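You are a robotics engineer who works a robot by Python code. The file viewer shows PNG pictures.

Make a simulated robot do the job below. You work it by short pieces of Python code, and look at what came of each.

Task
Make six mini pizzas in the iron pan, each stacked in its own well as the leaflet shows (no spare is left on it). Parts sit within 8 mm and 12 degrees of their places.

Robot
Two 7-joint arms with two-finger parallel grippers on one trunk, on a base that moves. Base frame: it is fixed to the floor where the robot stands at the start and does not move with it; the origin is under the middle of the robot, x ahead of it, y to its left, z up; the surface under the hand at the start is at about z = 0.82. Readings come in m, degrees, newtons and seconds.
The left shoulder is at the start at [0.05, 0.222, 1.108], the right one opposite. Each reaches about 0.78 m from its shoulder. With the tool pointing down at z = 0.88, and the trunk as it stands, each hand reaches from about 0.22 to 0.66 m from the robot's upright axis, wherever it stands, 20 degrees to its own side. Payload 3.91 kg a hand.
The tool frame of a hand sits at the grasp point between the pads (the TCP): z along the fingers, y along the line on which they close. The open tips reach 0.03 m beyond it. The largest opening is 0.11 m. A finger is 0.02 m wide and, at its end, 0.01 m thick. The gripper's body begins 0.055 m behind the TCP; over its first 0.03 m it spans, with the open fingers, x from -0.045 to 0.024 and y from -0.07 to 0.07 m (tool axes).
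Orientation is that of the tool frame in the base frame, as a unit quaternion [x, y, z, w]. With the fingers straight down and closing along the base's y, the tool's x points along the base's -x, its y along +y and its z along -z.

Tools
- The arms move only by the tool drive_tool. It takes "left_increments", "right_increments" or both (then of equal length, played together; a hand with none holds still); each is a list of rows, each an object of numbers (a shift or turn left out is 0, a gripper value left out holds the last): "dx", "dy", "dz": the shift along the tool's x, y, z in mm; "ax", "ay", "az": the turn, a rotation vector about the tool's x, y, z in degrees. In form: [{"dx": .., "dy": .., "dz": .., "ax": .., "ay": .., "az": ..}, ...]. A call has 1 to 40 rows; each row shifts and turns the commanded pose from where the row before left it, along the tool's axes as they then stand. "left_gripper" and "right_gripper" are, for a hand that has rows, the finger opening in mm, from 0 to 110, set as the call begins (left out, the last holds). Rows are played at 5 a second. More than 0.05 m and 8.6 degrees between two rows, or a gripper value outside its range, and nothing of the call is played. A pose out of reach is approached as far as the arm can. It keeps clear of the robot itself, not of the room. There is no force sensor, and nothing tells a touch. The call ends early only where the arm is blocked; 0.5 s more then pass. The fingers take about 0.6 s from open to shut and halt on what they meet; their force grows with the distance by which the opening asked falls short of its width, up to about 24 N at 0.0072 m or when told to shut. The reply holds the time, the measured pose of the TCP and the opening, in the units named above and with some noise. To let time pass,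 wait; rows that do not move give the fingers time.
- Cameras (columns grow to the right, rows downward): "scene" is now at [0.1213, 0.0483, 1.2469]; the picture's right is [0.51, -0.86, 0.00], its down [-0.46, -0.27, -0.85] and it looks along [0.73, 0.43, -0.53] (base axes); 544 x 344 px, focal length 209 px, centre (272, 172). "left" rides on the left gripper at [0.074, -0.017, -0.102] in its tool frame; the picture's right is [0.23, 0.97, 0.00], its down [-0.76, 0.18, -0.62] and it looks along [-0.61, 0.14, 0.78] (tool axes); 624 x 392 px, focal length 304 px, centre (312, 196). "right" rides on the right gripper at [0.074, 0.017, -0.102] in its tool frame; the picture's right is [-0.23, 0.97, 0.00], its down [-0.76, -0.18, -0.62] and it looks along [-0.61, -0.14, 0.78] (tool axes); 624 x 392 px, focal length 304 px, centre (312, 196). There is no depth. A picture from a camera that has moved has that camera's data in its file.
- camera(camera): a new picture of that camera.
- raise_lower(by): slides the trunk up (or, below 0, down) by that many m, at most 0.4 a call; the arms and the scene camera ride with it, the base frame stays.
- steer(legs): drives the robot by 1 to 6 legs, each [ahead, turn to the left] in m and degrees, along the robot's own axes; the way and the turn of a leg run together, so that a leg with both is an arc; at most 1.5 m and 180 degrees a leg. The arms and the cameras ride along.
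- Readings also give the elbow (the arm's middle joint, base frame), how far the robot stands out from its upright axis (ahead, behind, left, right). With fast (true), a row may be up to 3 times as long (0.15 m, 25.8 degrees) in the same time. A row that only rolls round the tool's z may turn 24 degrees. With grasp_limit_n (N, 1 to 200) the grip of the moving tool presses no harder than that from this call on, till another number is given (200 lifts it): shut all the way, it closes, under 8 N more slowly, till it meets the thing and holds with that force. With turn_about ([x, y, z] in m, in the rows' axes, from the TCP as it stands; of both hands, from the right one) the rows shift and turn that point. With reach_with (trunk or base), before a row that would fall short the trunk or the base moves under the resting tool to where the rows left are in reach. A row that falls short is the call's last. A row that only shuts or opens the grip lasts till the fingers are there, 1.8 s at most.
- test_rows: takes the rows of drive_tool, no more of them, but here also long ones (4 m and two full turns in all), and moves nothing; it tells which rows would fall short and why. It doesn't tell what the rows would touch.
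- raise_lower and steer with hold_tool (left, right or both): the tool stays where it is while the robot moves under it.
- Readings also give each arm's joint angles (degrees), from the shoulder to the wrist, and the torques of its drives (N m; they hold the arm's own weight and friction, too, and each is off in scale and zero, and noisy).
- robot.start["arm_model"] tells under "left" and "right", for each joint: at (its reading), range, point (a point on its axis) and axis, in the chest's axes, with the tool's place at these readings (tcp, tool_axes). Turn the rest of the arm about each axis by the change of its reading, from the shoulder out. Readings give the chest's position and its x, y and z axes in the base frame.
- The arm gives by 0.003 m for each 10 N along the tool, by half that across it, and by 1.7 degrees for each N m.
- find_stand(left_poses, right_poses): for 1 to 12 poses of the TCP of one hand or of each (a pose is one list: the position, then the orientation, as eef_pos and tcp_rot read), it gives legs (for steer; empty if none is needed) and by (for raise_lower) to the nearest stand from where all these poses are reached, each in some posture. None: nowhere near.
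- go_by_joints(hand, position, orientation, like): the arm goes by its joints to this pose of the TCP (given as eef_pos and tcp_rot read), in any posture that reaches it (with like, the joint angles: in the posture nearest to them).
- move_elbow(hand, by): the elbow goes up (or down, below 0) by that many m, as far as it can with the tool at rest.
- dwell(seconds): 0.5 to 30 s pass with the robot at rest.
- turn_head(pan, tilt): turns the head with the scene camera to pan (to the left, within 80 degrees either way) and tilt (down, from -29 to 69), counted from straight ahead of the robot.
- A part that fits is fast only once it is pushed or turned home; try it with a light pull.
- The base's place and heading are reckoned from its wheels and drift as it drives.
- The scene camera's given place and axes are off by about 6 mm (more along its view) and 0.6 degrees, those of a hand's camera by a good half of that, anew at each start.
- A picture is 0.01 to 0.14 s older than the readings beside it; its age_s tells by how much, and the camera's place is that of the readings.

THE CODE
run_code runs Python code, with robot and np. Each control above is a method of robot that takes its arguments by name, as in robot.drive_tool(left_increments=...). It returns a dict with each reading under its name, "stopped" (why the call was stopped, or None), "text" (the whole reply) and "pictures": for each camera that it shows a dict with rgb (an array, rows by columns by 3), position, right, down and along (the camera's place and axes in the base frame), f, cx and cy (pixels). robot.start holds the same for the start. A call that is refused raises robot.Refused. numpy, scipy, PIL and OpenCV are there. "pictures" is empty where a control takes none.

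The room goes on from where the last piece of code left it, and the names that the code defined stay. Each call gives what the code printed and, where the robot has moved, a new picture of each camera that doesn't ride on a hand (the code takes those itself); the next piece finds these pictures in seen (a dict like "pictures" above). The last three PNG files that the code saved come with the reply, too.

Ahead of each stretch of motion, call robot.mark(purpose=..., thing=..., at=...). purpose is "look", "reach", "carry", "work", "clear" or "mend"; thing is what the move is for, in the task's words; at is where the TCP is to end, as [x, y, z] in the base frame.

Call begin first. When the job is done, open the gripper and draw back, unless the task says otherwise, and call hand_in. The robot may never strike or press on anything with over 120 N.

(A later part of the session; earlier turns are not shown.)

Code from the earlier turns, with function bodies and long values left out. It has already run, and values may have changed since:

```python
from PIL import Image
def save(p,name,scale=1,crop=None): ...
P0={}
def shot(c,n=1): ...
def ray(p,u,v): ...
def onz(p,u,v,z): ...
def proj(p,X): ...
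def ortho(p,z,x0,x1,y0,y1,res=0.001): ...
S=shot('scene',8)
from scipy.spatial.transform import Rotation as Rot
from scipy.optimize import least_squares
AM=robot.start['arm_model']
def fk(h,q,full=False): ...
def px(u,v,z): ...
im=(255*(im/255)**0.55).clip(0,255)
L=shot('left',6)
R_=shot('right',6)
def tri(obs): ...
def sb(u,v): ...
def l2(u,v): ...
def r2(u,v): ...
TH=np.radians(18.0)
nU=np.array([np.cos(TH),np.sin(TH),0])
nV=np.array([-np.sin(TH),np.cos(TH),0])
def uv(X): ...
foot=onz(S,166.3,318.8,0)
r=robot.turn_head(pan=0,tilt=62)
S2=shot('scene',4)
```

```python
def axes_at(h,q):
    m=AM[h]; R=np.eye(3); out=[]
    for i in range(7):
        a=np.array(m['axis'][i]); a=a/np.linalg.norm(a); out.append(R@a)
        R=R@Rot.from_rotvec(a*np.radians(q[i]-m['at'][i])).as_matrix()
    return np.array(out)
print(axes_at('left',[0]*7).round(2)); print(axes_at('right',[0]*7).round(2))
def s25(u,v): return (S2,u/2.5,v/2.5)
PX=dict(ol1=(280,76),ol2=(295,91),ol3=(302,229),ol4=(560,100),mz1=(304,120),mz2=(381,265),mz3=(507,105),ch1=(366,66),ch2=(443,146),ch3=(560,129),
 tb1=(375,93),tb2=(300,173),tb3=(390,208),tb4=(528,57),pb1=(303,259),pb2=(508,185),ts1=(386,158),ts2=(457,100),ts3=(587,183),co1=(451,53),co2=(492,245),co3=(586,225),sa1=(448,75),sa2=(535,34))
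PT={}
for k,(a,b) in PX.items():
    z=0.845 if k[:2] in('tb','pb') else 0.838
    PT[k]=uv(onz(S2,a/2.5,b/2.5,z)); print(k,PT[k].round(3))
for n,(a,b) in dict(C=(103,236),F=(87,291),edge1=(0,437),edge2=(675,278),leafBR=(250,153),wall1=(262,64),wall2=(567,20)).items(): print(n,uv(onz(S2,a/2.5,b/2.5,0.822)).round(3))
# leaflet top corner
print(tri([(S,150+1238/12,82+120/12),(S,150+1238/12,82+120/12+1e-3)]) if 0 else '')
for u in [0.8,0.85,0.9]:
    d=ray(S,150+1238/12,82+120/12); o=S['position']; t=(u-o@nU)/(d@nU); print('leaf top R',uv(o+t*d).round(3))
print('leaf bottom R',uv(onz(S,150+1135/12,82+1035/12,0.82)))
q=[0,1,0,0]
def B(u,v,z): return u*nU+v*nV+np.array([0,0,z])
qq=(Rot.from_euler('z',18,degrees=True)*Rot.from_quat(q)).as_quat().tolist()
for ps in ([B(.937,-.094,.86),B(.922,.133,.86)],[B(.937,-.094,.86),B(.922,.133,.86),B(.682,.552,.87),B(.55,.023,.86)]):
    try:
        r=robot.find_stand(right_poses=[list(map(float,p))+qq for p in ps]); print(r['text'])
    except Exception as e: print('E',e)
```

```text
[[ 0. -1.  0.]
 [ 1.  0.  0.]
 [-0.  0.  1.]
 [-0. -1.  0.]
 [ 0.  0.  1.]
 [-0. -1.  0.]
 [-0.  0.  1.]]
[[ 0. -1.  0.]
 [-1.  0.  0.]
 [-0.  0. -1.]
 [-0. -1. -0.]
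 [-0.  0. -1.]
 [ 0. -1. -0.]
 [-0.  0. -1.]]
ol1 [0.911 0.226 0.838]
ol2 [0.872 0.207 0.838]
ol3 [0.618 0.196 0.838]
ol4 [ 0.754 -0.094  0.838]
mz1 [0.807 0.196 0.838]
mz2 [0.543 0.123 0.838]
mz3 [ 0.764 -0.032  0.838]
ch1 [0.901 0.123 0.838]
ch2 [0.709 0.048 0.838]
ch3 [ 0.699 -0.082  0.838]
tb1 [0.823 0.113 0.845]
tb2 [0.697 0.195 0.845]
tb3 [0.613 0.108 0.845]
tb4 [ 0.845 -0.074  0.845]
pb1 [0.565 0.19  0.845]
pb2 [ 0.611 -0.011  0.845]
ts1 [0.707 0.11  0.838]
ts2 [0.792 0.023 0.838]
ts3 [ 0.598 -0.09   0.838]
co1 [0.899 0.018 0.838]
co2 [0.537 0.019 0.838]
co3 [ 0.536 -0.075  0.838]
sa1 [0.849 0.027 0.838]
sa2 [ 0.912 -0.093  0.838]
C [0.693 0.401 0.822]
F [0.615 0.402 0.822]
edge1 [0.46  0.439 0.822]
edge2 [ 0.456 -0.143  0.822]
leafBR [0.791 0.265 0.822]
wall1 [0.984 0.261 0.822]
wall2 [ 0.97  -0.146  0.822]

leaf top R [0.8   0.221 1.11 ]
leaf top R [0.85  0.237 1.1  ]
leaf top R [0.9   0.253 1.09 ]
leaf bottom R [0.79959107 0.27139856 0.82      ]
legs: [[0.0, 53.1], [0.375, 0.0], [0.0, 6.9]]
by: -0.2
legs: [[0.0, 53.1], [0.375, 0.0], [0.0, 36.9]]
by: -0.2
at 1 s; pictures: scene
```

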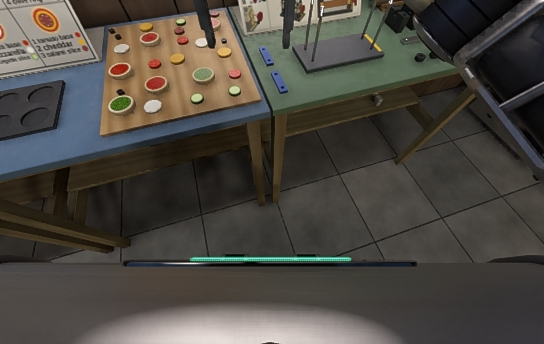

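```python
RNG=np.array(AM['left']['range'])
E0=np.array([0.02,0,-0.298]); F0=np.array([-0.02,0,-0.288])
q4s=np.linspace(7.9,144,400)
w0s=E0+Rot.from_euler('y',-q4s[:,None],degrees=True).apply(F0); w0n=np.linalg.norm(w0s,axis=1)
PHI=np.radians(np.arange(0,360,6.))
def ik_all(h,pos,Rt):
    """chest frame; returns q (n,7), elbow (n,3)"""
    s=1 if h=='left' else -1
    Sh=np.array([0.05,0.222*s,0]); d=pos-Rt[:,2]*0.19-Sh; n=np.linalg.norm(d)
    if n>w0n[0] or n<w0n[-1]: return None
    q4=np.interp(-n,-w0n,q4s); R4=Rot.from_euler('y',-q4,degrees=True); w0=E0+R4.apply(F0)
    ax=np.cross(w0,d); Ra=Rot.from_rotvec(ax/np.linalg.norm(ax)*np.arctan2(np.linalg.norm(ax),w0@d))
    Rs=Rot.from_rotvec(PHI[:,None]*d/n)*Ra
    e=Rs.as_euler('YXZ',degrees=True); a=np.c_[-e[:,0],s*e[:,1],s*e[:,2]]
    wr=lambda x:(x+180)%360-180
    b=np.c_[wr(a[:,0]+180),180-a[:,1],wr(a[:,2]+180)]
    Rw=(Rs*R4).inv()*Rot.from_matrix(Rt@np.diag([-1,1,-1.]))
    e=Rw.as_euler('ZYZ',degrees=True); c=np.c_[s*e[:,0],-e[:,1],s*e[:,2]]
    c2=np.c_[wr(c[:,0]+180),-c[:,1],wr(c[:,2]+180)]
    Q=np.vstack([np.c_[x,np.full(len(PHI),q4),y] for x in (a,b) for y in (c,c2)])
    El=np.tile(Sh+Rs.apply(E0),(4,1))
    return Q,El
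def margin(Q,n=6): return np.minimum(Q-RNG[:,0],RNG[:,1]-Q)[:,:n].min(1)
def toolR(yaw,tilt=0):
    # yaw of 'forward' (-tool x), tilt: tips point forward
    return (Rot.from_euler('z',yaw,degrees=True)*Rot.from_euler('y',-tilt,degrees=True)).as_matrix()@np.diag([-1,1,-1.])
import warnings; warnings.filterwarnings('ignore')
def need_tilt(h,P,st):
    u0,v0,psi,zc=st; s=1 if h=='left' else -1
    p=Rot.from_euler('z',-psi,degrees=True).apply(np.array(P)-[u0,v0,zc])
    yaw=np.degrees(np.arctan2(p[1]-0.222*s,p[0]-0.05))
    for t in [0,5,10,15,20,25,30]:
        ok=True
        for dz in (0,0.05):
            r=ik_all(h,p+[0,0,dz],toolR(yaw,t))
            if r is None: ok=False;break
            Q,El=r; m=(margin(Q)>4)&(Q[:,3]>22)&(Q[:,5]<0)&(El[:,2]+zc>0.95)&(Q[:,1]<100)&(Q[:,2]*1>-140)
            if not m.any(): ok=False;break
        if ok: return t
    return 99
WL=dict(A=(.685,.555),B=(.685,.477),C=(.685,.399),D=(.607,.555),E=(.607,.477),F=(.607,.399))
TG={k:(v[0]+0.008,v[1]+0.003,0.862) for k,v in PT.items()}; TG.update({k:(*v,0.875) for k,v in WL.items()})
keys=[k for k in TG if k not in('ol1','co1')]
print(' '*26,' '.join(f'{k:>3}' for k in keys))
for st in [(.29,.24,0,1.108),(.28,.25,10,1.108),(.27,.27,15,1.108),(.26,.27,20,1.108),(.25,.28,25,1.108),(.25,.28,25,1.16),(.27,.27,15,1.16),(.24,.25,30,1.16)]:
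    for h in ['right','left']:
        print(f'{str(st):24}',h[0],' '.join(f'{need_tilt(h,TG[k],st):3d}'.replace('99','  ') for k in keys))
```

```text
ol2 ol3 ol4 mz1 mz2 mz3 ch1 ch2 ch3 tb1 tb2 tb3 tb4 pb1 pb2 ts1 ts2 ts3 co2 co3 sa1 sa2   A   B   C   D   E   F
(0.29, 0.24, 0, 1.108)   r   0   0   0   0       0   0   0   0   0   0   0   0   0   0   0   0   0           0   5      25   0      25   0
(0.29, 0.24, 0, 1.108)   l   5   0       0   0      30  10      10   0   0       0  25   0  30      20               0   0   0   0   0   0
(0.28, 0.25, 10, 1.108)  r   0   0   0   0       0   0   0   0   0   0   0   0   0   0   0   0   0           0   0  25   0   0  25   0   0
(0.28, 0.25, 10, 1.108)  l  25   0      10   0                       0  10       0      15                           0   0   0   0   0   0
(0.27, 0.27, 15, 1.108)  r   0   0   0   0       0   0   0   0   0   0   0   0       0   0   0   0           0   0  10   0   0  10   0   0
(0.27, 0.27, 15, 1.108)  l       0      30  20                       5  25       0                                   0   0   0   0   0   0
(0.26, 0.27, 20, 1.108)  r   0   0   0   0       0   0   0   0   0   0   0   0       0   0   0   0           0   0   0   0   0   0   0   0
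(0.26, 0.27, 20, 1.108)  l       5          30                      20           5                                   0   0   0   0   0   0
(0.25, 0.28, 25, 1.108)  r   0   0   0   0       0   0   0   0   0   0       0       0   0   0   0           0   0   0   0   0   0   0   0
(0.25, 0.28, 25, 1.108)  l      20                                              20                                   0   0   0   0   0   0
(0.25, 0.28, 25, 1.16)   r   0   0   0   0       0   0   0   0   0   0   0   0       0   0   0   0       0   0   0   0   0   0   0   0   0
(0.25, 0.28, 25, 1.16)   l      20                                              15                                   0   0   0   0   0   0
(0.27, 0.27, 15, 1.16)   r   0   0   0   0       0   0   0   0   0   0   0   0   0   0   0   0   0           0   0  10   0   0  10   0   0
(0.27, 0.27, 15, 1.16)   l       0      30  20                       5  25       0                                   0   0   0   0   0   0
(0.24, 0.25, 30, 1.16)   r   0   0   0   0       0   0   0   0   0   0       0       0   0   0   0           0   0   0   0   0   0   0   0
(0.24, 0.25, 30, 1.16)   l      25                                              15                                   0   0   0   0   0   0
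at 1 s; pictures: none, as the robot has not moved
```

```python
import itertools,time
def marg(h,P,st,t=0,dzs=(0,0.035)):
    u0,v0,psi,zc=st; s=1 if h=='left' else -1
    p=Rot.from_euler('z',-psi,degrees=True).apply(np.array(P)-[u0,v0,zc])
    yaw=np.degrees(np.arctan2(p[1]-0.222*s,p[0]-0.05)); out=99
    for dz in dzs:
        Rt=toolR(yaw,t)
        r=ik_all(h,p+[0,0,dz],Rt)
        if r is None:
            n=np.linalg.norm(p+[0,0,dz]-Rt[:,2]*0.19-[0.05,0.222*s,0])
            out=min(out,-15-(n-w0n[0])*500 if n>0.4 else -(w0n[-1]-n)*300); continue
        Q,El=r; m=np.minimum(margin(Q),Q[:,3]-22); m[(Q[:,5]>0)|(El[:,2]+zc<0.95)|(Q[:,1]>120)]=-50
        out=min(out,m.max())
    return out
crit=['mz2','pb1','co2','co3','A','D','sa2','ch1','ol2']
res=[];t0=time.time()
for psi in [15,20,25,30,35,40]:
  umax=0.45-0.14*np.cos(np.radians(psi))-0.13*np.sin(np.radians(psi))
  for u0 in [umax,umax-0.02,umax-0.04]:
    for v0 in [.21,.24,.27,.30,.33]:
      for zc in [1.15,1.18,1.21,1.235]:
        st=(round(u0,3),v0,psi,zc); m={k:marg('right',TG[k],st) for k in crit}
        sc=min(min(m[k] for k in crit if k[:2]!='co'),max(m['co2'],m['co3']))
        sc2=min(min(m[k] for k in crit if k[:2]!='co' and k!='sa2'),max(m['co2'],m['co3']))
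        res.append((sc,sc2,st,m))
print(time.time()-t0)
for kk in (0,1):
  res.sort(key=lambda x:-x[kk])
  for sc,sc2,st,m in res[:10]: print(round(sc,1),round(sc2,1),st,{k:round(float(v)) for k,v in m.items()})
  print()
```

```text
7.346026659011841
-1.9 -1.9 (np.float64(0.219), 0.24, 40, 1.235) {'mz2': -2, 'pb1': 6, 'co2': 1, 'co3': 11, 'A': 20, 'D': 29, 'sa2': -1, 'ch1': 31, 'ol2': 39}
-2.6 -2.6 (np.float64(0.274), 0.27, 20, 1.235) {'mz2': 0, 'pb1': 8, 'co2': -1, 'co3': 8, 'A': -3, 'D': 4, 'sa2': 5, 'ch1': 29, 'ol2': 36}
-2.9 -2.9 (np.float64(0.268), 0.27, 25, 1.235) {'mz2': -3, 'pb1': 6, 'co2': -2, 'co3': 8, 'A': 9, 'D': 12, 'sa2': 11, 'ch1': 34, 'ol2': 41}
-3.1 -3.1 (np.float64(0.241), 0.24, 35, 1.235) {'mz2': -3, 'pb1': 5, 'co2': -2, 'co3': 8, 'A': 14, 'D': 20, 'sa2': 14, 'ch1': 35, 'ol2': 41}
-3.3 -3.3 (np.float64(0.248), 0.27, 25, 1.21) {'mz2': -3, 'pb1': 6, 'co2': -2, 'co3': 8, 'A': 9, 'D': 13, 'sa2': -2, 'ch1': 29, 'ol2': 36}
-3.6 -3.6 (np.float64(0.221), 0.24, 35, 1.21) {'mz2': -4, 'pb1': 6, 'co2': -3, 'co3': 7, 'A': 12, 'D': 22, 'sa2': 3, 'ch1': 30, 'ol2': 37}
-3.8 -3.8 (np.float64(0.268), 0.3, 25, 1.235) {'mz2': -4, 'pb1': 3, 'co2': 1, 'co3': 13, 'A': 18, 'D': 19, 'sa2': -1, 'ch1': 35, 'ol2': 43}
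-4.0 -4.0 (np.float64(0.264), 0.24, 30, 1.235) {'mz2': -4, 'pb1': 6, 'co2': -5, 'co3': 5, 'A': 8, 'D': 12, 'sa2': 22, 'ch1': 38, 'ol2': 43}
-4.2 -1.5 (np.float64(0.244), 0.27, 30, 1.235) {'mz2': -2, 'pb1': 6, 'co2': 1, 'co3': 11, 'A': 17, 'D': 20, 'sa2': -4, 'ch1': 30, 'ol2': 39}
-4.2 -4.2 (np.float64(0.241), 0.27, 35, 1.235) {'mz2': -4, 'pb1': 3, 'co2': 1, 'co3': 12, 'A': 27, 'D': 27, 'sa2': 4, 'ch1': 36, 'ol2': 44}

-36.1 3.8 (np.float64(0.228), 0.33, 25, 1.235) {'mz2': 4, 'pb1': 8, 'co2': 10, 'co3': 22, 'A': 24, 'D': 26, 'sa2': -36, 'ch1': 11, 'ol2': 28}
-32.3 3.7 (np.float64(0.261), 0.33, 15, 1.235) {'mz2': 4, 'pb1': 9, 'co2': 8, 'co3': 19, 'A': 8, 'D': 12, 'sa2': -32, 'ch1': 11, 'ol2': 27}
-30.7 3.6 (np.float64(0.228), 0.3, 25, 1.235) {'mz2': 4, 'pb1': 10, 'co2': 7, 'co3': 18, 'A': 15, 'D': 19, 'sa2': -31, 'ch1': 12, 'ol2': 26}
-29.9 2.4 (np.float64(0.234), 0.3, 20, 1.21) {'mz2': 2, 'pb1': 9, 'co2': 5, 'co3': 15, 'A': 7, 'D': 13, 'sa2': -30, 'ch1': 9, 'ol2': 24}
-33.7 2.4 (np.float64(0.224), 0.33, 30, 1.235) {'mz2': 2, 'pb1': 6, 'co2': 10, 'co3': 23, 'A': 32, 'D': 33, 'sa2': -34, 'ch1': 19, 'ol2': 34}
-35.1 2.3 (np.float64(0.234), 0.33, 20, 1.21) {'mz2': 2, 'pb1': 8, 'co2': 7, 'co3': 19, 'A': 17, 'D': 19, 'sa2': -35, 'ch1': 10, 'ol2': 27}
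-24.4 2.1 (np.float64(0.254), 0.3, 20, 1.235) {'mz2': 2, 'pb1': 9, 'co2': 4, 'co3': 15, 'A': 8, 'D': 12, 'sa2': -24, 'ch1': 19, 'ol2': 30}
-29.6 2.1 (np.float64(0.254), 0.33, 20, 1.235) {'mz2': 2, 'pb1': 7, 'co2': 7, 'co3': 19, 'A': 17, 'D': 19, 'sa2': -30, 'ch1': 19, 'ol2': 32}
-22.8 2.0 (np.float64(0.224), 0.27, 30, 1.235) {'mz2': 2, 'pb1': 9, 'co2': 4, 'co3': 14, 'A': 12, 'D': 20, 'sa2': -23, 'ch1': 19, 'ol2': 30}
-27.9 1.8 (np.float64(0.224), 0.3, 30, 1.235) {'mz2': 2, 'pb1': 7, 'co2': 6, 'co3': 18, 'A': 25, 'D': 27, 'sa2': -28, 'ch1': 20, 'ol2': 33}
at 1 s; pictures: none, as the robot has not moved
```

```python
for st in [(.235,.30,23,1.235),(.23,.29,25,1.235),(.22,.29,25,1.235),(.235,.30,20,1.235)]:
    print(st)
    for t in [-5,0,12]:
        print('  ',t,{k:round(float(marg('right',TG[k],st,t))) for k in ['mz2','pb1','co2','co3','A','D','sa2','ch1','ol2','tb4','co1','sa1']})
def run_legs(legs,p=(0,0,0)):
    x,y,h=p; out=[]
    for d,t in legs:
        for i in range(20):
            h+=t/40; x+=d/20*np.cos(np.radians(h)); y+=d/20*np.sin(np.radians(h)); h+=t/40; out.append((x,y,h))
    return np.array(out)
goal=B(.232,.295,0); print(goal)
f=lambda a: run_legs([[0.05,a[0]],[a[1],0],[0.08,41.5-a[0]]])[-1,:2]-goal[:2]
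s=least_squares(f,[75,.25]); print(s.x)
```

```text
(0.235, 0.3, 23, 1.235)
   -5 {'mz2': 6, 'pb1': 13, 'co2': 9, 'co3': 20, 'A': -3, 'D': 12, 'sa2': -38, 'ch1': -15, 'ol2': 16, 'tb4': 17, 'co1': -18, 'sa1': 29}
   0 {'mz2': 4, 'pb1': 10, 'co2': 6, 'co3': 17, 'A': 12, 'D': 16, 'sa2': -30, 'ch1': 12, 'ol2': 26, 'tb4': 27, 'co1': 7, 'sa1': 37}
   12 {'mz2': -3, 'pb1': 4, 'co2': 0, 'co3': 10, 'A': 22, 'D': 24, 'sa2': 4, 'ch1': 34, 'ol2': 43, 'tb4': 43, 'co1': 32, 'sa1': 51}
(0.23, 0.29, 25, 1.235)
   -5 {'mz2': 6, 'pb1': 13, 'co2': 9, 'co3': 19, 'A': -15, 'D': 13, 'sa2': -36, 'ch1': -9, 'ol2': 16, 'tb4': 19, 'co1': -17, 'sa1': 31}
   0 {'mz2': 3, 'pb1': 10, 'co2': 6, 'co3': 16, 'A': 12, 'D': 17, 'sa2': -28, 'ch1': 13, 'ol2': 26, 'tb4': 28, 'co1': 9, 'sa1': 38}
   12 {'mz2': -3, 'pb1': 4, 'co2': 0, 'co3': 9, 'A': 23, 'D': 24, 'sa2': 7, 'ch1': 35, 'ol2': 43, 'tb4': 45, 'co1': 33, 'sa1': 52}
(0.22, 0.29, 25, 1.235)
   -5 {'mz2': 8, 'pb1': 15, 'co2': 10, 'co3': 21, 'A': -18, 'D': 12, 'sa2': -41, 'ch1': -19, 'ol2': 8, 'tb4': 12, 'co1': -21, 'sa1': 26}
   0 {'mz2': 5, 'pb1': 12, 'co2': 7, 'co3': 17, 'A': 7, 'D': 17, 'sa2': -33, 'ch1': 4, 'ol2': 20, 'tb4': 23, 'co1': -3, 'sa1': 34}
   12 {'mz2': -1, 'pb1': 5, 'co2': 1, 'co3': 10, 'A': 22, 'D': 24, 'sa2': -7, 'ch1': 30, 'ol2': 39, 'tb4': 41, 'co1': 28, 'sa1': 49}
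(0.235, 0.3, 20, 1.235)
   -5 {'mz2': 8, 'pb1': 15, 'co2': 10, 'co3': 21, 'A': -19, 'D': 7, 'sa2': -41, 'ch1': -20, 'ol2': 6, 'tb4': 11, 'co1': -22, 'sa1': 25}
   0 {'mz2': 5, 'pb1': 12, 'co2': 7, 'co3': 17, 'A': 4, 'D': 12, 'sa2': -33, 'ch1': 2, 'ol2': 20, 'tb4': 23, 'co1': -5, 'sa1': 33}
   12 {'mz2': -1, 'pb1': 5, 'co2': 1, 'co3': 10, 'A': 17, 'D': 20, 'sa2': -9, 'ch1': 29, 'ol2': 39, 'tb4': 41, 'co1': 27, 'sa1': 48}
[0.1294851  0.35225362 0.        ]
[78.05575808  0.26082617]
at 1 s; pictures: none, as the robot has not moved
```

```python
hd=np.radians(42); tcp_end=goal+np.array([0.4522*np.cos(hd)-0.0364*np.sin(hd),0.4522*np.sin(hd)+0.0364*np.cos(hd),1.0356+0.127])
robot.mark(purpose='reach',thing='the pizza parts and the iron pan',at=tcp_end.round(3).tolist())
r=robot.raise_lower(by=0.127); print(r['stopped'])
r=robot.steer(legs=[[0.05,78.0],[0.261,0],[0.08,-36.0]]); print(r['text'])
r=robot.turn_head(pan=-28,tilt=46)
S3=shot('scene',6); R3=shot('right',6)
print({k:v for k,v in S3.items() if k!='rgb'})
save(S3,'s.png',2.5); save(R3,'r.png',2)
```

```text
None
time_s: 10.5
left_eef_pos: [0.0384, 0.818, 1.2739]
left_tcp_rot: [-0.37, 0.929, 0.0, 0.0]
left_gripper_width: 0.11
left_joint angles: [24.8, 118.2, 4.2, 112.5, 127.0, -106.1, 22.6]
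left_joint torques: [3.03, 7.31, 4.17, -2.45, 0.06, 0.09, 0.08]
left_elbow: [-0.2115, 0.7071, 1.3726]
right_eef_pos: [0.4187, 0.6867, 1.1626]
right_tcp_rot: [-0.37, 0.929, 0.0, 0.0]
right_gripper_width: 0.1099
right_joint angles: [87.9, 0.0, -63.0, 73.7, 79.7, -115.1, 70.9]
right_joint torques: [14.1, 0.07, 5.24, 1.05, -0.06, 0.0, -0.1]
right_elbow: [0.5071, 0.4419, 1.2315]
trunk travel left (down, up): [-0.477, 0.006]
robot x, y, heading: [0.1123, 0.3501, 43.6]
stands out: [0.497, 0.293, 0.555, 0.293]
chest position: [0.1145, 0.35, 1.2355]
chest axes: [[0.7267, 0.6869, 0.0004], [-0.6869, 0.7267, -0.0003], [-0.0005, 0.0, 1.0]]
head pan, tilt: [0.0, 62.1]
{'position': array([0.2259, 0.3988, 1.3516]), 'right': array([ 0.2646, -0.9643,  0.    ]), 'down': array([-0.695 , -0.1907, -0.6933]), 'along': array([ 0.6686,  0.1835, -0.7207]), 'f': 208.6, 'cx': 272.0, 'cy': 172.0, 'age_s': 0.087}
at 12 s; pictures: scene, s.png, r.png
```

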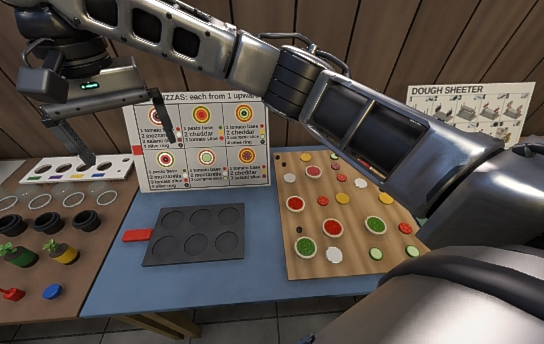

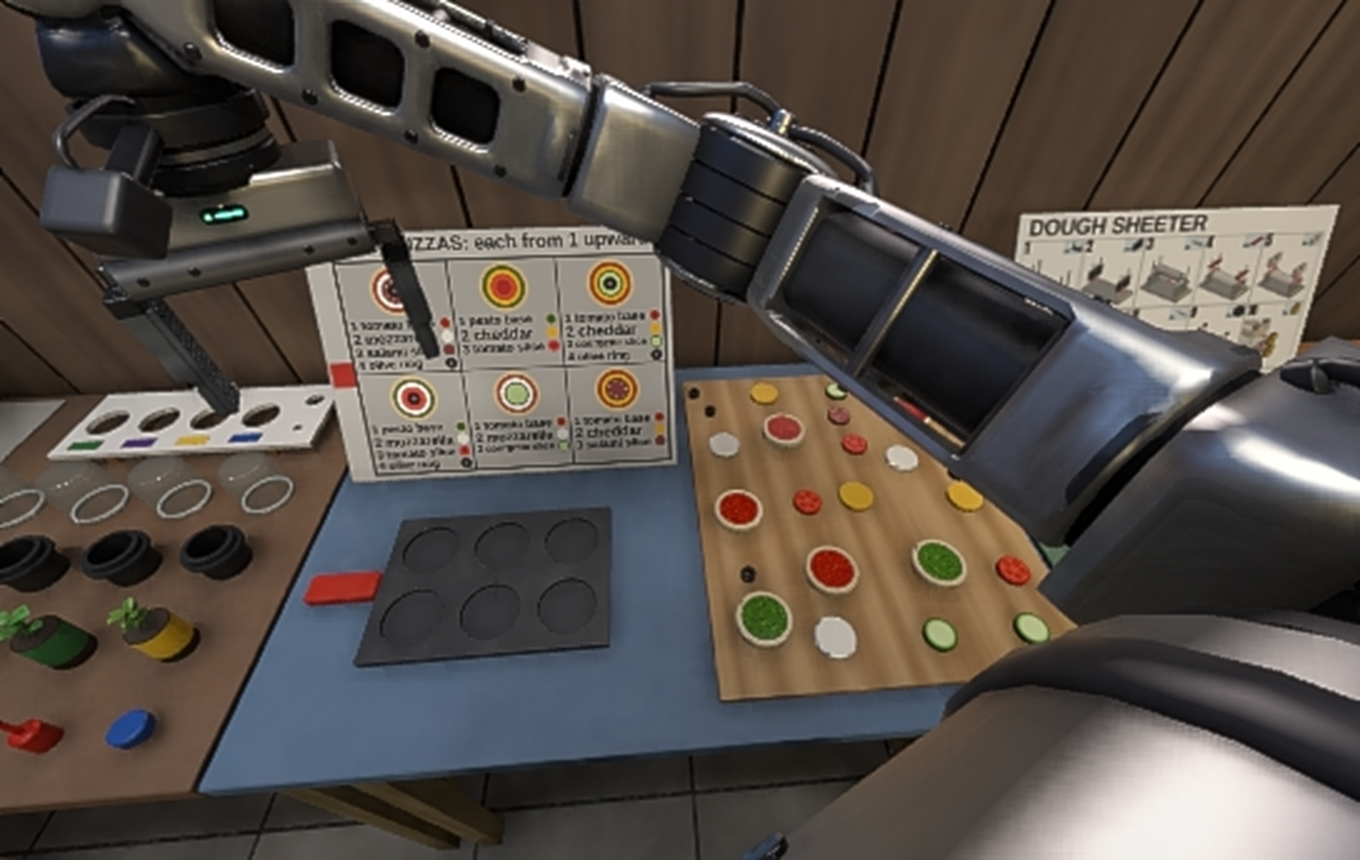

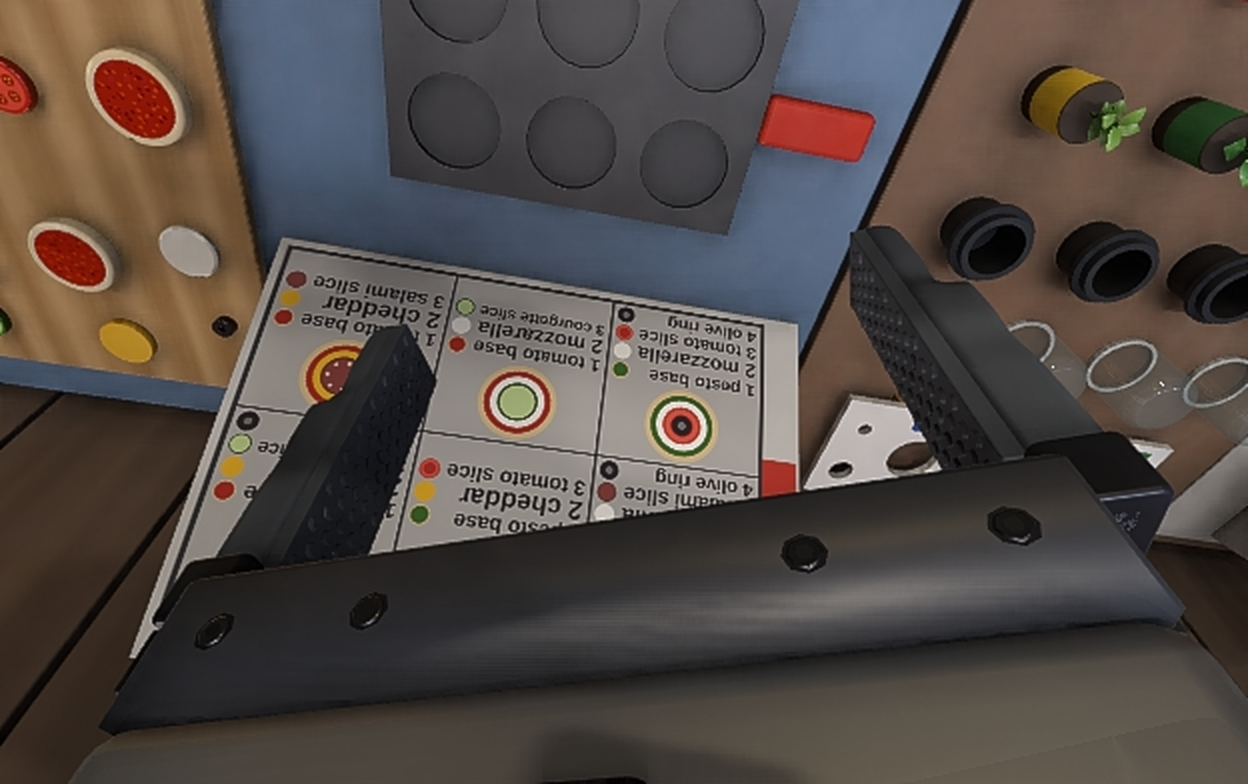

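```python
from PIL import ImageDraw
def state():
    r=robot.camera(camera='right'); return r
r=state(); print(r.keys())
def snap(n=4):
    rs=[robot.camera(camera='right') for i in range(n)]
    ps=[x['pictures']['right'] for x in rs]
    p=dict(ps[-1]); p['rgb']=np.mean([np.asarray(q['rgb'],np.float32) for q in ps],0)
    for k in ['position','right','down','along']: p[k]=np.mean([np.asarray(q[k]) for q in ps],0)
    p['tcp']=np.mean([x['right_eef_pos'] for x in rs],0); p['Rt']=Rot.from_quat([x['right_tcp_rot'] for x in rs]).mean().as_matrix()
    p['w']=np.mean([x['right_gripper_width'] for x in rs]); p['q']=rs[-1]['right_joint angles']; p['chest']=rs[-1]['chest position']
    p['sd']=np.std([x['right_eef_pos'] for x in rs],0)
    return p
R3=snap(6); print(R3['tcp'],R3['sd'],R3['w'],R3['Rt'].round(4))
print('cam in tool',R3['Rt'].T@(R3['position']-R3['tcp']),[ (R3['Rt'].T@R3[k]).round(4) for k in ['right','down','along']])
def overlay(p,name,pts=[],lines=[],scale=3,crop=None,gam=1):
    a=(255*(np.asarray(p['rgb'],float)/255)**gam).clip(0,255).astype(np.uint8)
    im=Image.fromarray(a); crop=crop or (0,0,im.width,im.height)
    im=im.crop(crop); im=im.resize((int(im.width*scale),int(im.height*scale)),Image.BICUBIC); d=ImageDraw.Draw(im)
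    f=lambda q:((q[0]-crop[0])*scale,(q[1]-crop[1])*scale)
    for q in pts: x,y=f(q); d.ellipse([x-1.5,y-1.5,x+1.5,y+1.5],fill=(0,255,255))
    for l in lines: d.line([f(q) for q in l],fill=(255,0,255),width=1)
    if name: im.save(name)
    return im
tips=[R3['tcp']+R3['Rt']@np.array([x,s*(0.055+e),0.03]) for s in(-1,1) for x in(-.01,.01) for e in (0,0.01)]
tp=proj(R3,np.array(tips)); print(tp.round(1))
a=overlay(R3,None,tp,scale=10,crop=(170,145,240,215),gam=0.6); b=overlay(R3,None,tp,scale=10,crop=(405,100,475,170),gam=0.6)
im=Image.new('RGB',(1400,700)); im.paste(a,(0,0)); im.paste(b,(700,0)); im.save('tips.png')
save(S3,'leaf.png',8,(120,85,280,200))
```

```text
dict_keys(['stopped', 'text', 'taken', 'pictures'])
Traceback (most recent call last):
  File "code12", line 15, in <module>
    R3=snap(6); print(R3['tcp'],R3['sd'],R3['w'],R3['Rt'].round(4))
  File "code12", line 11, in snap
    p['tcp']=np.mean([x['right_eef_pos'] for x in rs],0); p['Rt']=Rot.from_quat([x['right_tcp_rot'] for x in rs]).mean().as_matrix()
                      ~^^^^^^^^^^^^^^^^^
KeyError: 'right_eef_pos'
at 12 s; pictures: none, as the robot has not moved
```

```python
print(r['text'],r['taken'] if not isinstance(r['taken'],dict) else r['taken'].keys())
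# nominal mount
def Rc_of(p): 
    M=np.c_[p['right'],p['down'],p['along']]; U,_,Vt=np.linalg.svd(M); return U@Vt
ps=[robot.camera(camera='right')['pictures']['right'] for i in range(4)]
for p in ps: print(p['position'],p['along'],p['right'],p['age_s'])
Rt0=np.diag([-1,1,-1.]); print(Rt0.T@Rc_of(P0['right']), Rt0.T@(P0['right']['position']-np.array(robot.start['right_eef_pos'])))
Rt1=Rot.from_quat([-0.37,0.929,0,0]).as_matrix(); print(Rt1.T@Rc_of(ps[0]), Rt1.T@(ps[0]['position']-np.array([0.4187,0.6867,1.1626])))
print(Rt0.T@Rc_of(P0['left']), Rt0.T@(P0['left']['position']-np.array(robot.start['left_eef_pos'])))
```

```text
taken 
[0.3537 0.6483 1.2652] [ 0.5386  0.3132 -0.7822] [-5.024e-01  8.646e-01  3.000e-04] 0.104
[0.3537 0.6483 1.2652] [ 0.5386  0.3132 -0.7822] [-5.024e-01  8.646e-01  3.000e-04] 0.104
[0.3537 0.6483 1.2652] [ 0.5386  0.3132 -0.7822] [-5.024e-01  8.646e-01  3.000e-04] 0.104
[0.3537 0.6483 1.2652] [ 0.5386  0.3132 -0.7822] [-5.024e-01  8.646e-01  3.000e-04] 0.104
[[-2.27194025e-01 -7.61972151e-01 -6.06449764e-01]
 [ 9.73849164e-01 -1.78291405e-01 -1.40818961e-01]
 [-8.24653448e-04 -6.22583823e-01  7.82552684e-01]] [ 0.073   0.0174 -0.1023]
[[-2.29603913e-01 -7.61236317e-01 -6.06466250e-01]
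 [ 9.73284109e-01 -1.79768184e-01 -1.42833619e-01]
 [-2.93198498e-04 -6.23059122e-01  7.82174689e-01]] [ 0.07360197  0.01680208 -0.1026    ]
[[ 0.22697804 -0.76159083 -0.60700938]
 [ 0.9738981   0.17630687  0.14296284]
 [-0.00185926 -0.6236147   0.78172965]] [ 0.0746 -0.0161 -0.1017]
at 12 s; pictures: none, as the robot has not moved
```

```python
M0=Rc_of(dict(right=[-0.2275,0.9738,0],down=[-0.7615,-0.178,-0.623],along=[-0.6067,-0.1418,0.782])); m0=np.array([0.074,0.017,-0.102])
def snap(n=4):
    p=shot('right',n); p['rgb']=p['rgb'].astype(np.float32)
    p['Rt']=Rc_of(p)@M0.T; p['tcp']=np.asarray(p['position'])-p['Rt']@m0
    return p
R3=snap(6); print(R3['tcp'])
def overlay(p,name,pts=[],lines=[],scale=3,crop=None,gam=1):
    a=(255*(np.asarray(p['rgb'],float)/255)**gam).clip(0,255).astype(np.uint8)
    im=Image.fromarray(a); crop=crop or (0,0,im.width,im.height)
    im=im.crop(crop); im=im.resize((int(im.width*scale),int(im.height*scale)),Image.BICUBIC); d=ImageDraw.Draw(im)
    f=lambda q:((q[0]-crop[0])*scale,(q[1]-crop[1])*scale)
    for q in pts: x,y=f(q); d.ellipse([x-1.5,y-1.5,x+1.5,y+1.5],fill=(0,255,255))
    for l in lines: d.line([f(q) for q in l],fill=(255,0,255),width=1)
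    if name: im.save(name)
    return im
tips=[R3['tcp']+R3['Rt']@np.array([x,s*(0.055+e),0.03]) for s in(-1,1) for x in(-.01,.01) for e in (0,0.01)]
tp=proj(R3,np.array(tips)); print(tp.round(1))
a=overlay(R3,None,tp,scale=10,crop=(170,145,240,215),gam=0.6); b=overlay(R3,None,tp,scale=10,crop=(405,100,475,170),gam=0.6)
im=Image.new('RGB',(1400,700)); im.paste(a,(0,0)); im.paste(b,(700,0)); im.save('tips.png')
a=overlay(R_,None,tp,scale=10,crop=(170,145,240,215),gam=0.6); b=overlay(R_,None,tp,scale=10,crop=(405,100,475,170),gam=0.6)
im=Image.new('RGB',(1400,700)); im.paste(a,(0,0)); im.paste(b,(700,0)); im.save('tips2.png')
save(S3,'leaf.png',8,(120,85,280,200))
```

```text
[0.41918502 0.68671332 1.16319447]
[[217.6 185.9]
 [200.6 189.2]
 [201.  154.6]
 [182.7 158.5]
 [426.7 144.8]
 [447.9 140.6]
 [426.8 106.3]
 [449.9 101.4]]
at 12 s; pictures: tips.png, tips2.png, leaf.png
```

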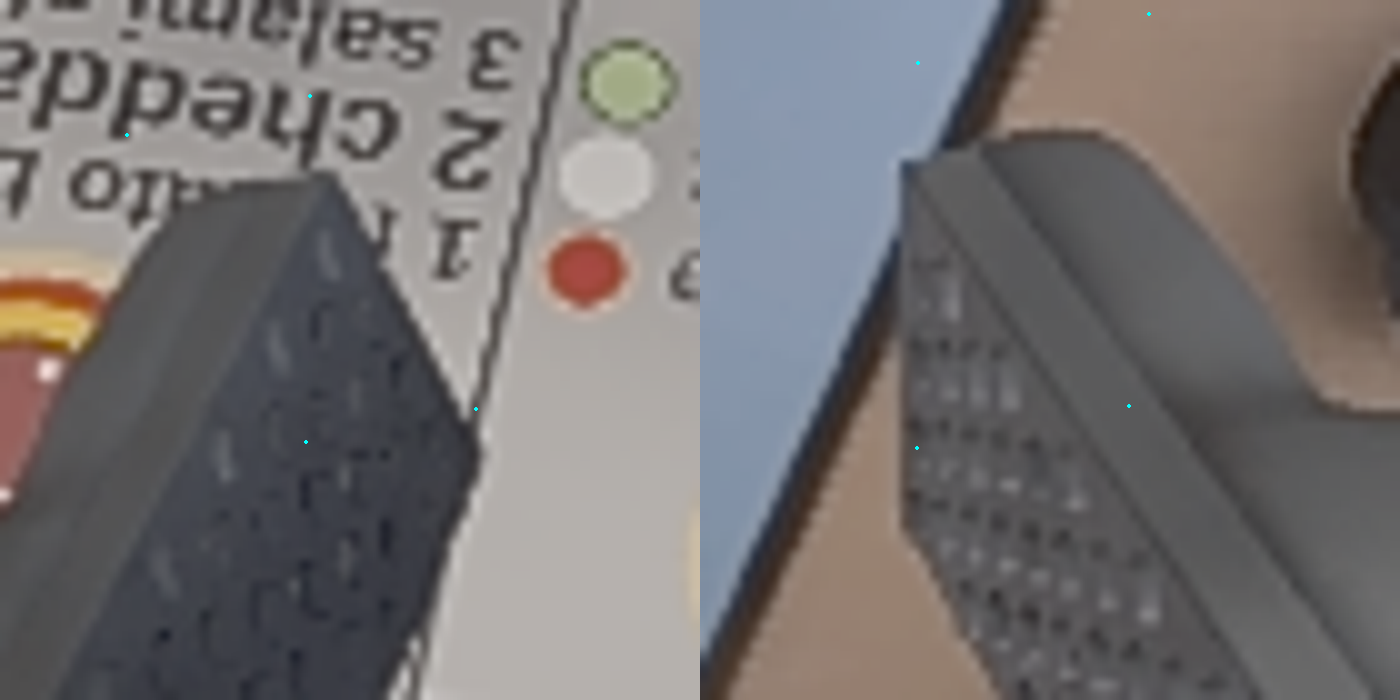

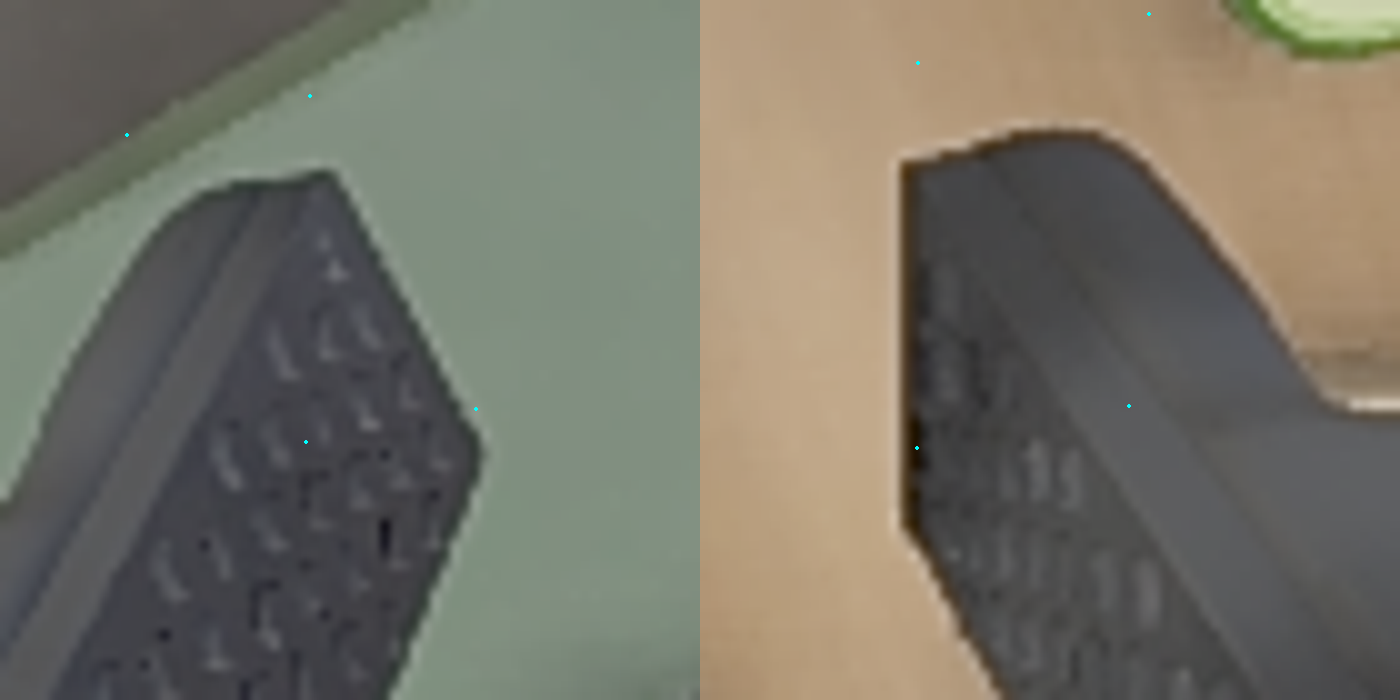

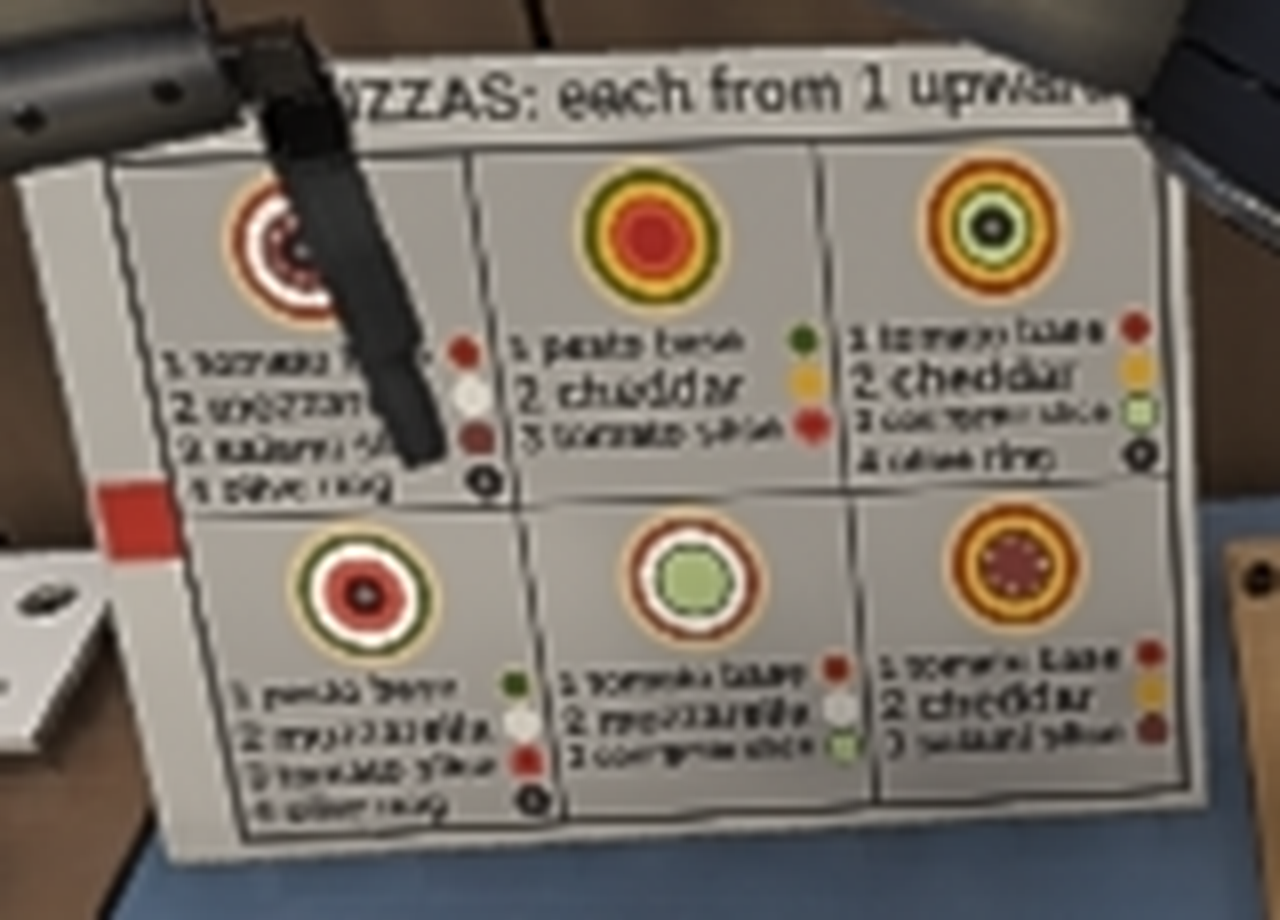

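```python
def s3(u,v): return (S3,u/2.5,v/2.5)
def r3(u,v): return (R3,u/2,v/2)
for n,o in dict(tb2=[s3(738,509),r3(133,95)],tb1=[s3(784,427),r3(71,256)],mz1=[s3(724,443),r3(188,252)],ch1=[s3(764,392),r3(126,342)],ol2=[s3(710,409),r3(224,327)],
  panFR=[s3(610,507),r3(391,176)],panFL=[s3(402,521),r3(727,235)],leafBR=[s3(678,464),r3(282,238)],leafBL=[s3(353,483),r3(797,323)]).items():
    X,e=tri(o); print(n,X.round(4),uv(X).round(4),e)
PX3=dict(ol1=(693,393),ol2=(710,410),ol3=(748,573),mz1=(724,443),mz2=(836,637),mz3=(901,457),ch1=(764,392),ch2=(856,494),ch3=(965,495),
 tb1=(784,427),tb2=(738,509),tb3=(833,569),pb1=(765,617),pb2=(939,562),ts1=(808,500),ts2=(855,442),ts3=(1014,569),co2=(940,633),co3=(1032,627),sa1=(839,414))
a=[];b=[]
for k,(x,y) in PX3.items():
    z=0.845 if k[:2] in('tb','pb') else 0.838
    q=uv(onz(S3,x/2.5,y/2.5,z)); a.append(PT[k][:2]); b.append(q[:2]); print(k,q.round(3),(q-PT[k]).round(3))
o1=ortho(S3,0.83,0.3,1.0,0.0,0.9,0.001); o2=ortho(R3,0.83,0.3,1.0,0.0,0.9,0.001)
Image.fromarray(np.vstack([o1,o2])).save('o.png')
```

```text
tb2 [0.5885 0.4275 0.848 ] [0.6918 0.2248 0.848 ] [array([ 0.1, -0.3]), array([ 0.5, -0.5])]
tb1 [0.7378 0.3934 0.8458] [0.8232 0.1461 0.8458] [array([-0.,  0.]), array([0., 0.])]
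mz1 [0.6943 0.4663 0.8396] [0.8044 0.229  0.8396] [array([ 0.1, -0.2]), array([ 0.3, -0.4])]
ch1 [0.809  0.4309 0.8397] [0.9026 0.1598 0.8397] [array([ 0. , -0.2]), array([ 0.3, -0.4])]
ol2 [0.7533 0.4993 0.8388] [0.8707 0.242  0.8388] [array([ 0. , -0.1]), array([ 0.1, -0.2])]
panFR [0.5662 0.5802 0.8267] [0.7178 0.3768 0.8267] [array([ 0.3, -0.5]), array([ 0.8, -1. ])]
panFL [0.4841 0.8181 0.8196] [0.7133 0.6285 0.8196] [array([ 0.5, -0.4]), array([ 0.8, -0.6])]
leafBR [0.6596 0.52   0.8201] [0.788  0.2907 0.8201] [array([ 0.2, -0.4]), array([ 0.6, -0.8])]
leafBL [0.5215 0.9217 0.8129] [0.7808 0.7154 0.8129] [array([ 0.5, -0.3]), array([ 0.8, -0.5])]
ol1 [0.906 0.264 0.838] [-0.005  0.038 -0.   ]
ol2 [0.869 0.242 0.838] [-0.003  0.035  0.   ]
ol3 [0.614 0.223 0.838] [-0.004  0.027  0.   ]
mz1 [0.805 0.229 0.838] [-0.002  0.033  0.   ]
mz2 [0.541 0.146 0.838] [-0.003  0.022  0.   ]
mz3 [0.77  0.002 0.838] [0.006 0.034 0.   ]
ch1 [0.903 0.16  0.838] [0.002 0.036 0.   ]
ch2 [0.713 0.077 0.838] [0.005 0.029 0.   ]
ch3 [ 0.706 -0.056  0.838] [0.007 0.027 0.   ]
tb1 [0.824 0.146 0.845] [0.001 0.033 0.   ]
tb2 [0.693 0.225 0.845] [-0.004  0.03   0.   ]
tb3 [0.611 0.133 0.845] [-0.002  0.025  0.   ]
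pb1 [0.561 0.214 0.845] [-0.004  0.024  0.   ]
pb2 [0.614 0.016 0.845] [0.003 0.026 0.   ]
ts1 [0.707 0.137 0.838] [0.    0.027 0.   ]
ts2 [0.799 0.054 0.838] [0.006 0.031 0.   ]
ts3 [ 0.605 -0.067  0.838] [0.007 0.024 0.   ]
co2 [0.54  0.041 0.838] [0.003 0.022 0.   ]
co3 [ 0.542 -0.053  0.838] [0.005 0.022 0.   ]
sa1 [0.852 0.062 0.838] [0.003 0.034 0.   ]
at 12 s; pictures: o.png
```

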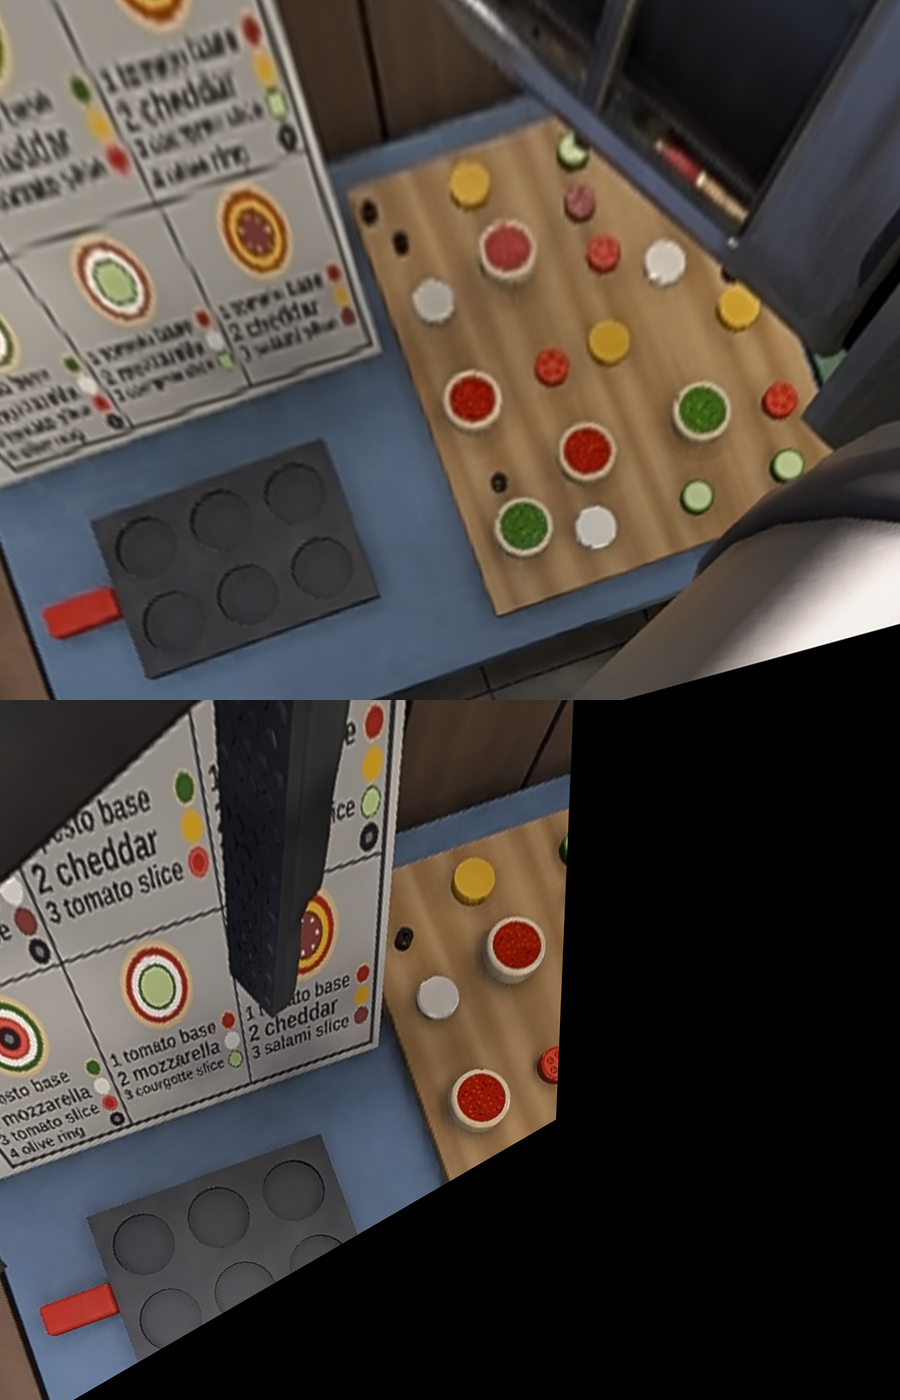

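```python
from scipy.spatial.transform import Slerp
a=np.array(a);b=np.array(b)
am,bm=a.mean(0),b.mean(0); H=(a-am).T@(b-bm); ang=np.arctan2(H[0,1]-H[1,0],H[0,0]+H[1,1]); print('rot',np.degrees(ang))
R2=np.array([[np.cos(ang),-np.sin(ang)],[np.sin(ang),np.cos(ang)]])
OBJ={}
for k in PT:
    z=0.845 if k[:2] in('tb','pb') else 0.838
    if k in PX3: X=onz(S3,PX3[k][0]/2.5,PX3[k][1]/2.5,z)
    else: q=R2@(PT[k][:2]-am)+bm; X=B(q[0],q[1],z)
    OBJ[k]=X
for k,(c,rw) in dict(A=(143,1243),B=(219,1216),C=(293,1190),D=(170,1319),E=(246,1292),F=(320,1265)).items():
    OBJ[k]=onz(R3,*proj(R3,[1.0-(rw-700)*0.001,0.9-c*0.001,0.83]),0.827)
TH=np.radians(18)+ang; nU=np.array([np.cos(TH),np.sin(TH),0]); nV=np.array([-np.sin(TH),np.cos(TH),0]); THD=np.degrees(TH)
for k in OBJ: print(k,OBJ[k].round(3),uv(OBJ[k]).round(3))
print('leaf',uv(np.array([0.6596,0.52,0.82])),uv(np.array([0.5215,0.9217,0.813])))
X,e=tri([s3(674,256),r3(152,604)]); print(uv(X),e)
LAST=r if 'right_eef_pos' in r else None
CUR=dict(p=np.array([0.4187,0.6867,1.1626]),R=Rot.from_quat([-0.37,0.929,0,0]))
def TR(yaw,tilt=0): return Rot.from_matrix(toolR(yaw,tilt))
def rows_from(poses,p0=None,R0=None):
    p0=CUR['p'] if p0 is None else p0; R0=CUR['R'] if R0 is None else R0; rows=[]
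    for p,R in poses:
        d=R0.inv().apply(p-p0)*1000; an=(R0.inv()*R).as_rotvec(degrees=True)
        rows.append({k:round(float(x),3) for k,x in zip(['dx','dy','dz','ax','ay','az'],[*d,*an])}); p0,R0=p,R
    return rows
Y0=43.6
for k in ['tb2','pb1','mz2','co2','co3','ch1','sa2','A','D','tb4']:
    X=OBJ[k].copy(); X[2]=0.91; Y=X.copy(); Y[2]=0.86
    try:
        t=robot.test_rows(right_increments=rows_from([(X,TR(Y0)),(Y,TR(Y0))])); print(k,t['text'])
    except Exception as e: print(k,'E',e)
```

```text
rot 2.1820381175417434
ol1 [0.78  0.531 0.838] [0.915 0.229 0.838]
ol2 [0.752 0.499 0.838] [0.878 0.209 0.838]
ol3 [0.515 0.402 0.838] [0.622 0.2   0.838]
ol4 [0.744 0.175 0.838] [ 0.759 -0.092  0.838]
mz1 [0.695 0.467 0.838] [0.813 0.198 0.838]
mz2 [0.469 0.306 0.838] [0.546 0.125 0.838]
mz3 [0.731 0.239 0.838] [ 0.769 -0.028  0.838]
ch1 [0.81  0.431 0.838] [0.909 0.125 0.838]
ch2 [0.655 0.293 0.838] [0.716 0.05  0.838]
ch3 [0.688 0.165 0.838] [ 0.703 -0.082  0.838]
tb1 [0.739 0.393 0.845] [0.829 0.114 0.845]
tb2 [0.59  0.428 0.845] [0.701 0.198 0.845]
tb3 [0.54  0.315 0.845] [0.615 0.109 0.845]
tb4 [0.822 0.226 0.845] [ 0.849 -0.072  0.845]
pb1 [0.468 0.377 0.845] [0.569 0.192 0.845]
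pb2 [0.579 0.205 0.845] [ 0.614 -0.008  0.845]
ts1 [0.63  0.349 0.838] [0.712 0.11  0.838]
ts2 [0.743 0.298 0.838] [0.8   0.023 0.838]
ts3 [0.596 0.124 0.838] [ 0.602 -0.09   0.838]
co1 [0.841 0.331 0.838] [0.904 0.02  0.838]
co2 [0.501 0.206 0.838] [0.541 0.021 0.838]
co3 [0.531 0.117 0.838] [ 0.539 -0.074  0.838]
sa1 [0.792 0.322 0.838] [0.854 0.029 0.838]
sa2 [0.891 0.231 0.838] [ 0.916 -0.091  0.838]
A [0.458 0.758 0.827] [0.691 0.553 0.827]
B [0.485 0.681 0.827] [0.69  0.472 0.827]
C [0.511 0.607 0.827] [0.689 0.393 0.827]
D [0.381 0.731 0.827] [0.61  0.554 0.827]
E [0.408 0.654 0.827] [0.609 0.473 0.827]
F [0.436 0.58  0.827] [0.609 0.394 0.827]
leaf [0.79850343 0.26050802 0.82      ] [0.8074707  0.68518918 0.813     ]
[0.94322511 0.25343502 1.04462162] [array([ 0. , -1.5]), array([ 1.6, -3.6])]
tb2 every row is in reach
pb1 every row is in reach
mz2 every row is in reach
co2 right hand would fall short: row 1 (row 1: joint 4 at its end (1 is at the shoulder); short by 0.149 m and 0.0 degrees; another posture of the arm reaches the last pose; with reach_with the robot looks for a place from which the rows are in reach)
co3 right hand would fall short: row 1 (row 1: joint 4 at its end (1 is at the shoulder); short by 0.242 m and 0.0 degrees; another posture of the arm reaches the last pose; with reach_with the robot looks for a place from which the rows are in reach)
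ch1 every row is in reach
sa2 right hand would fall short: row 1, 2 (row 1: the arm is stretched; short by 0.02 m and 0.0 degrees; the last pose is in reach with the trunk moved by -0.15 m; with reach_with the robot looks for a place from which the rows are in reach)
A every row is in reach
D every row is in reach
tb4 every row is in reach
at 12 s; pictures: scene
```

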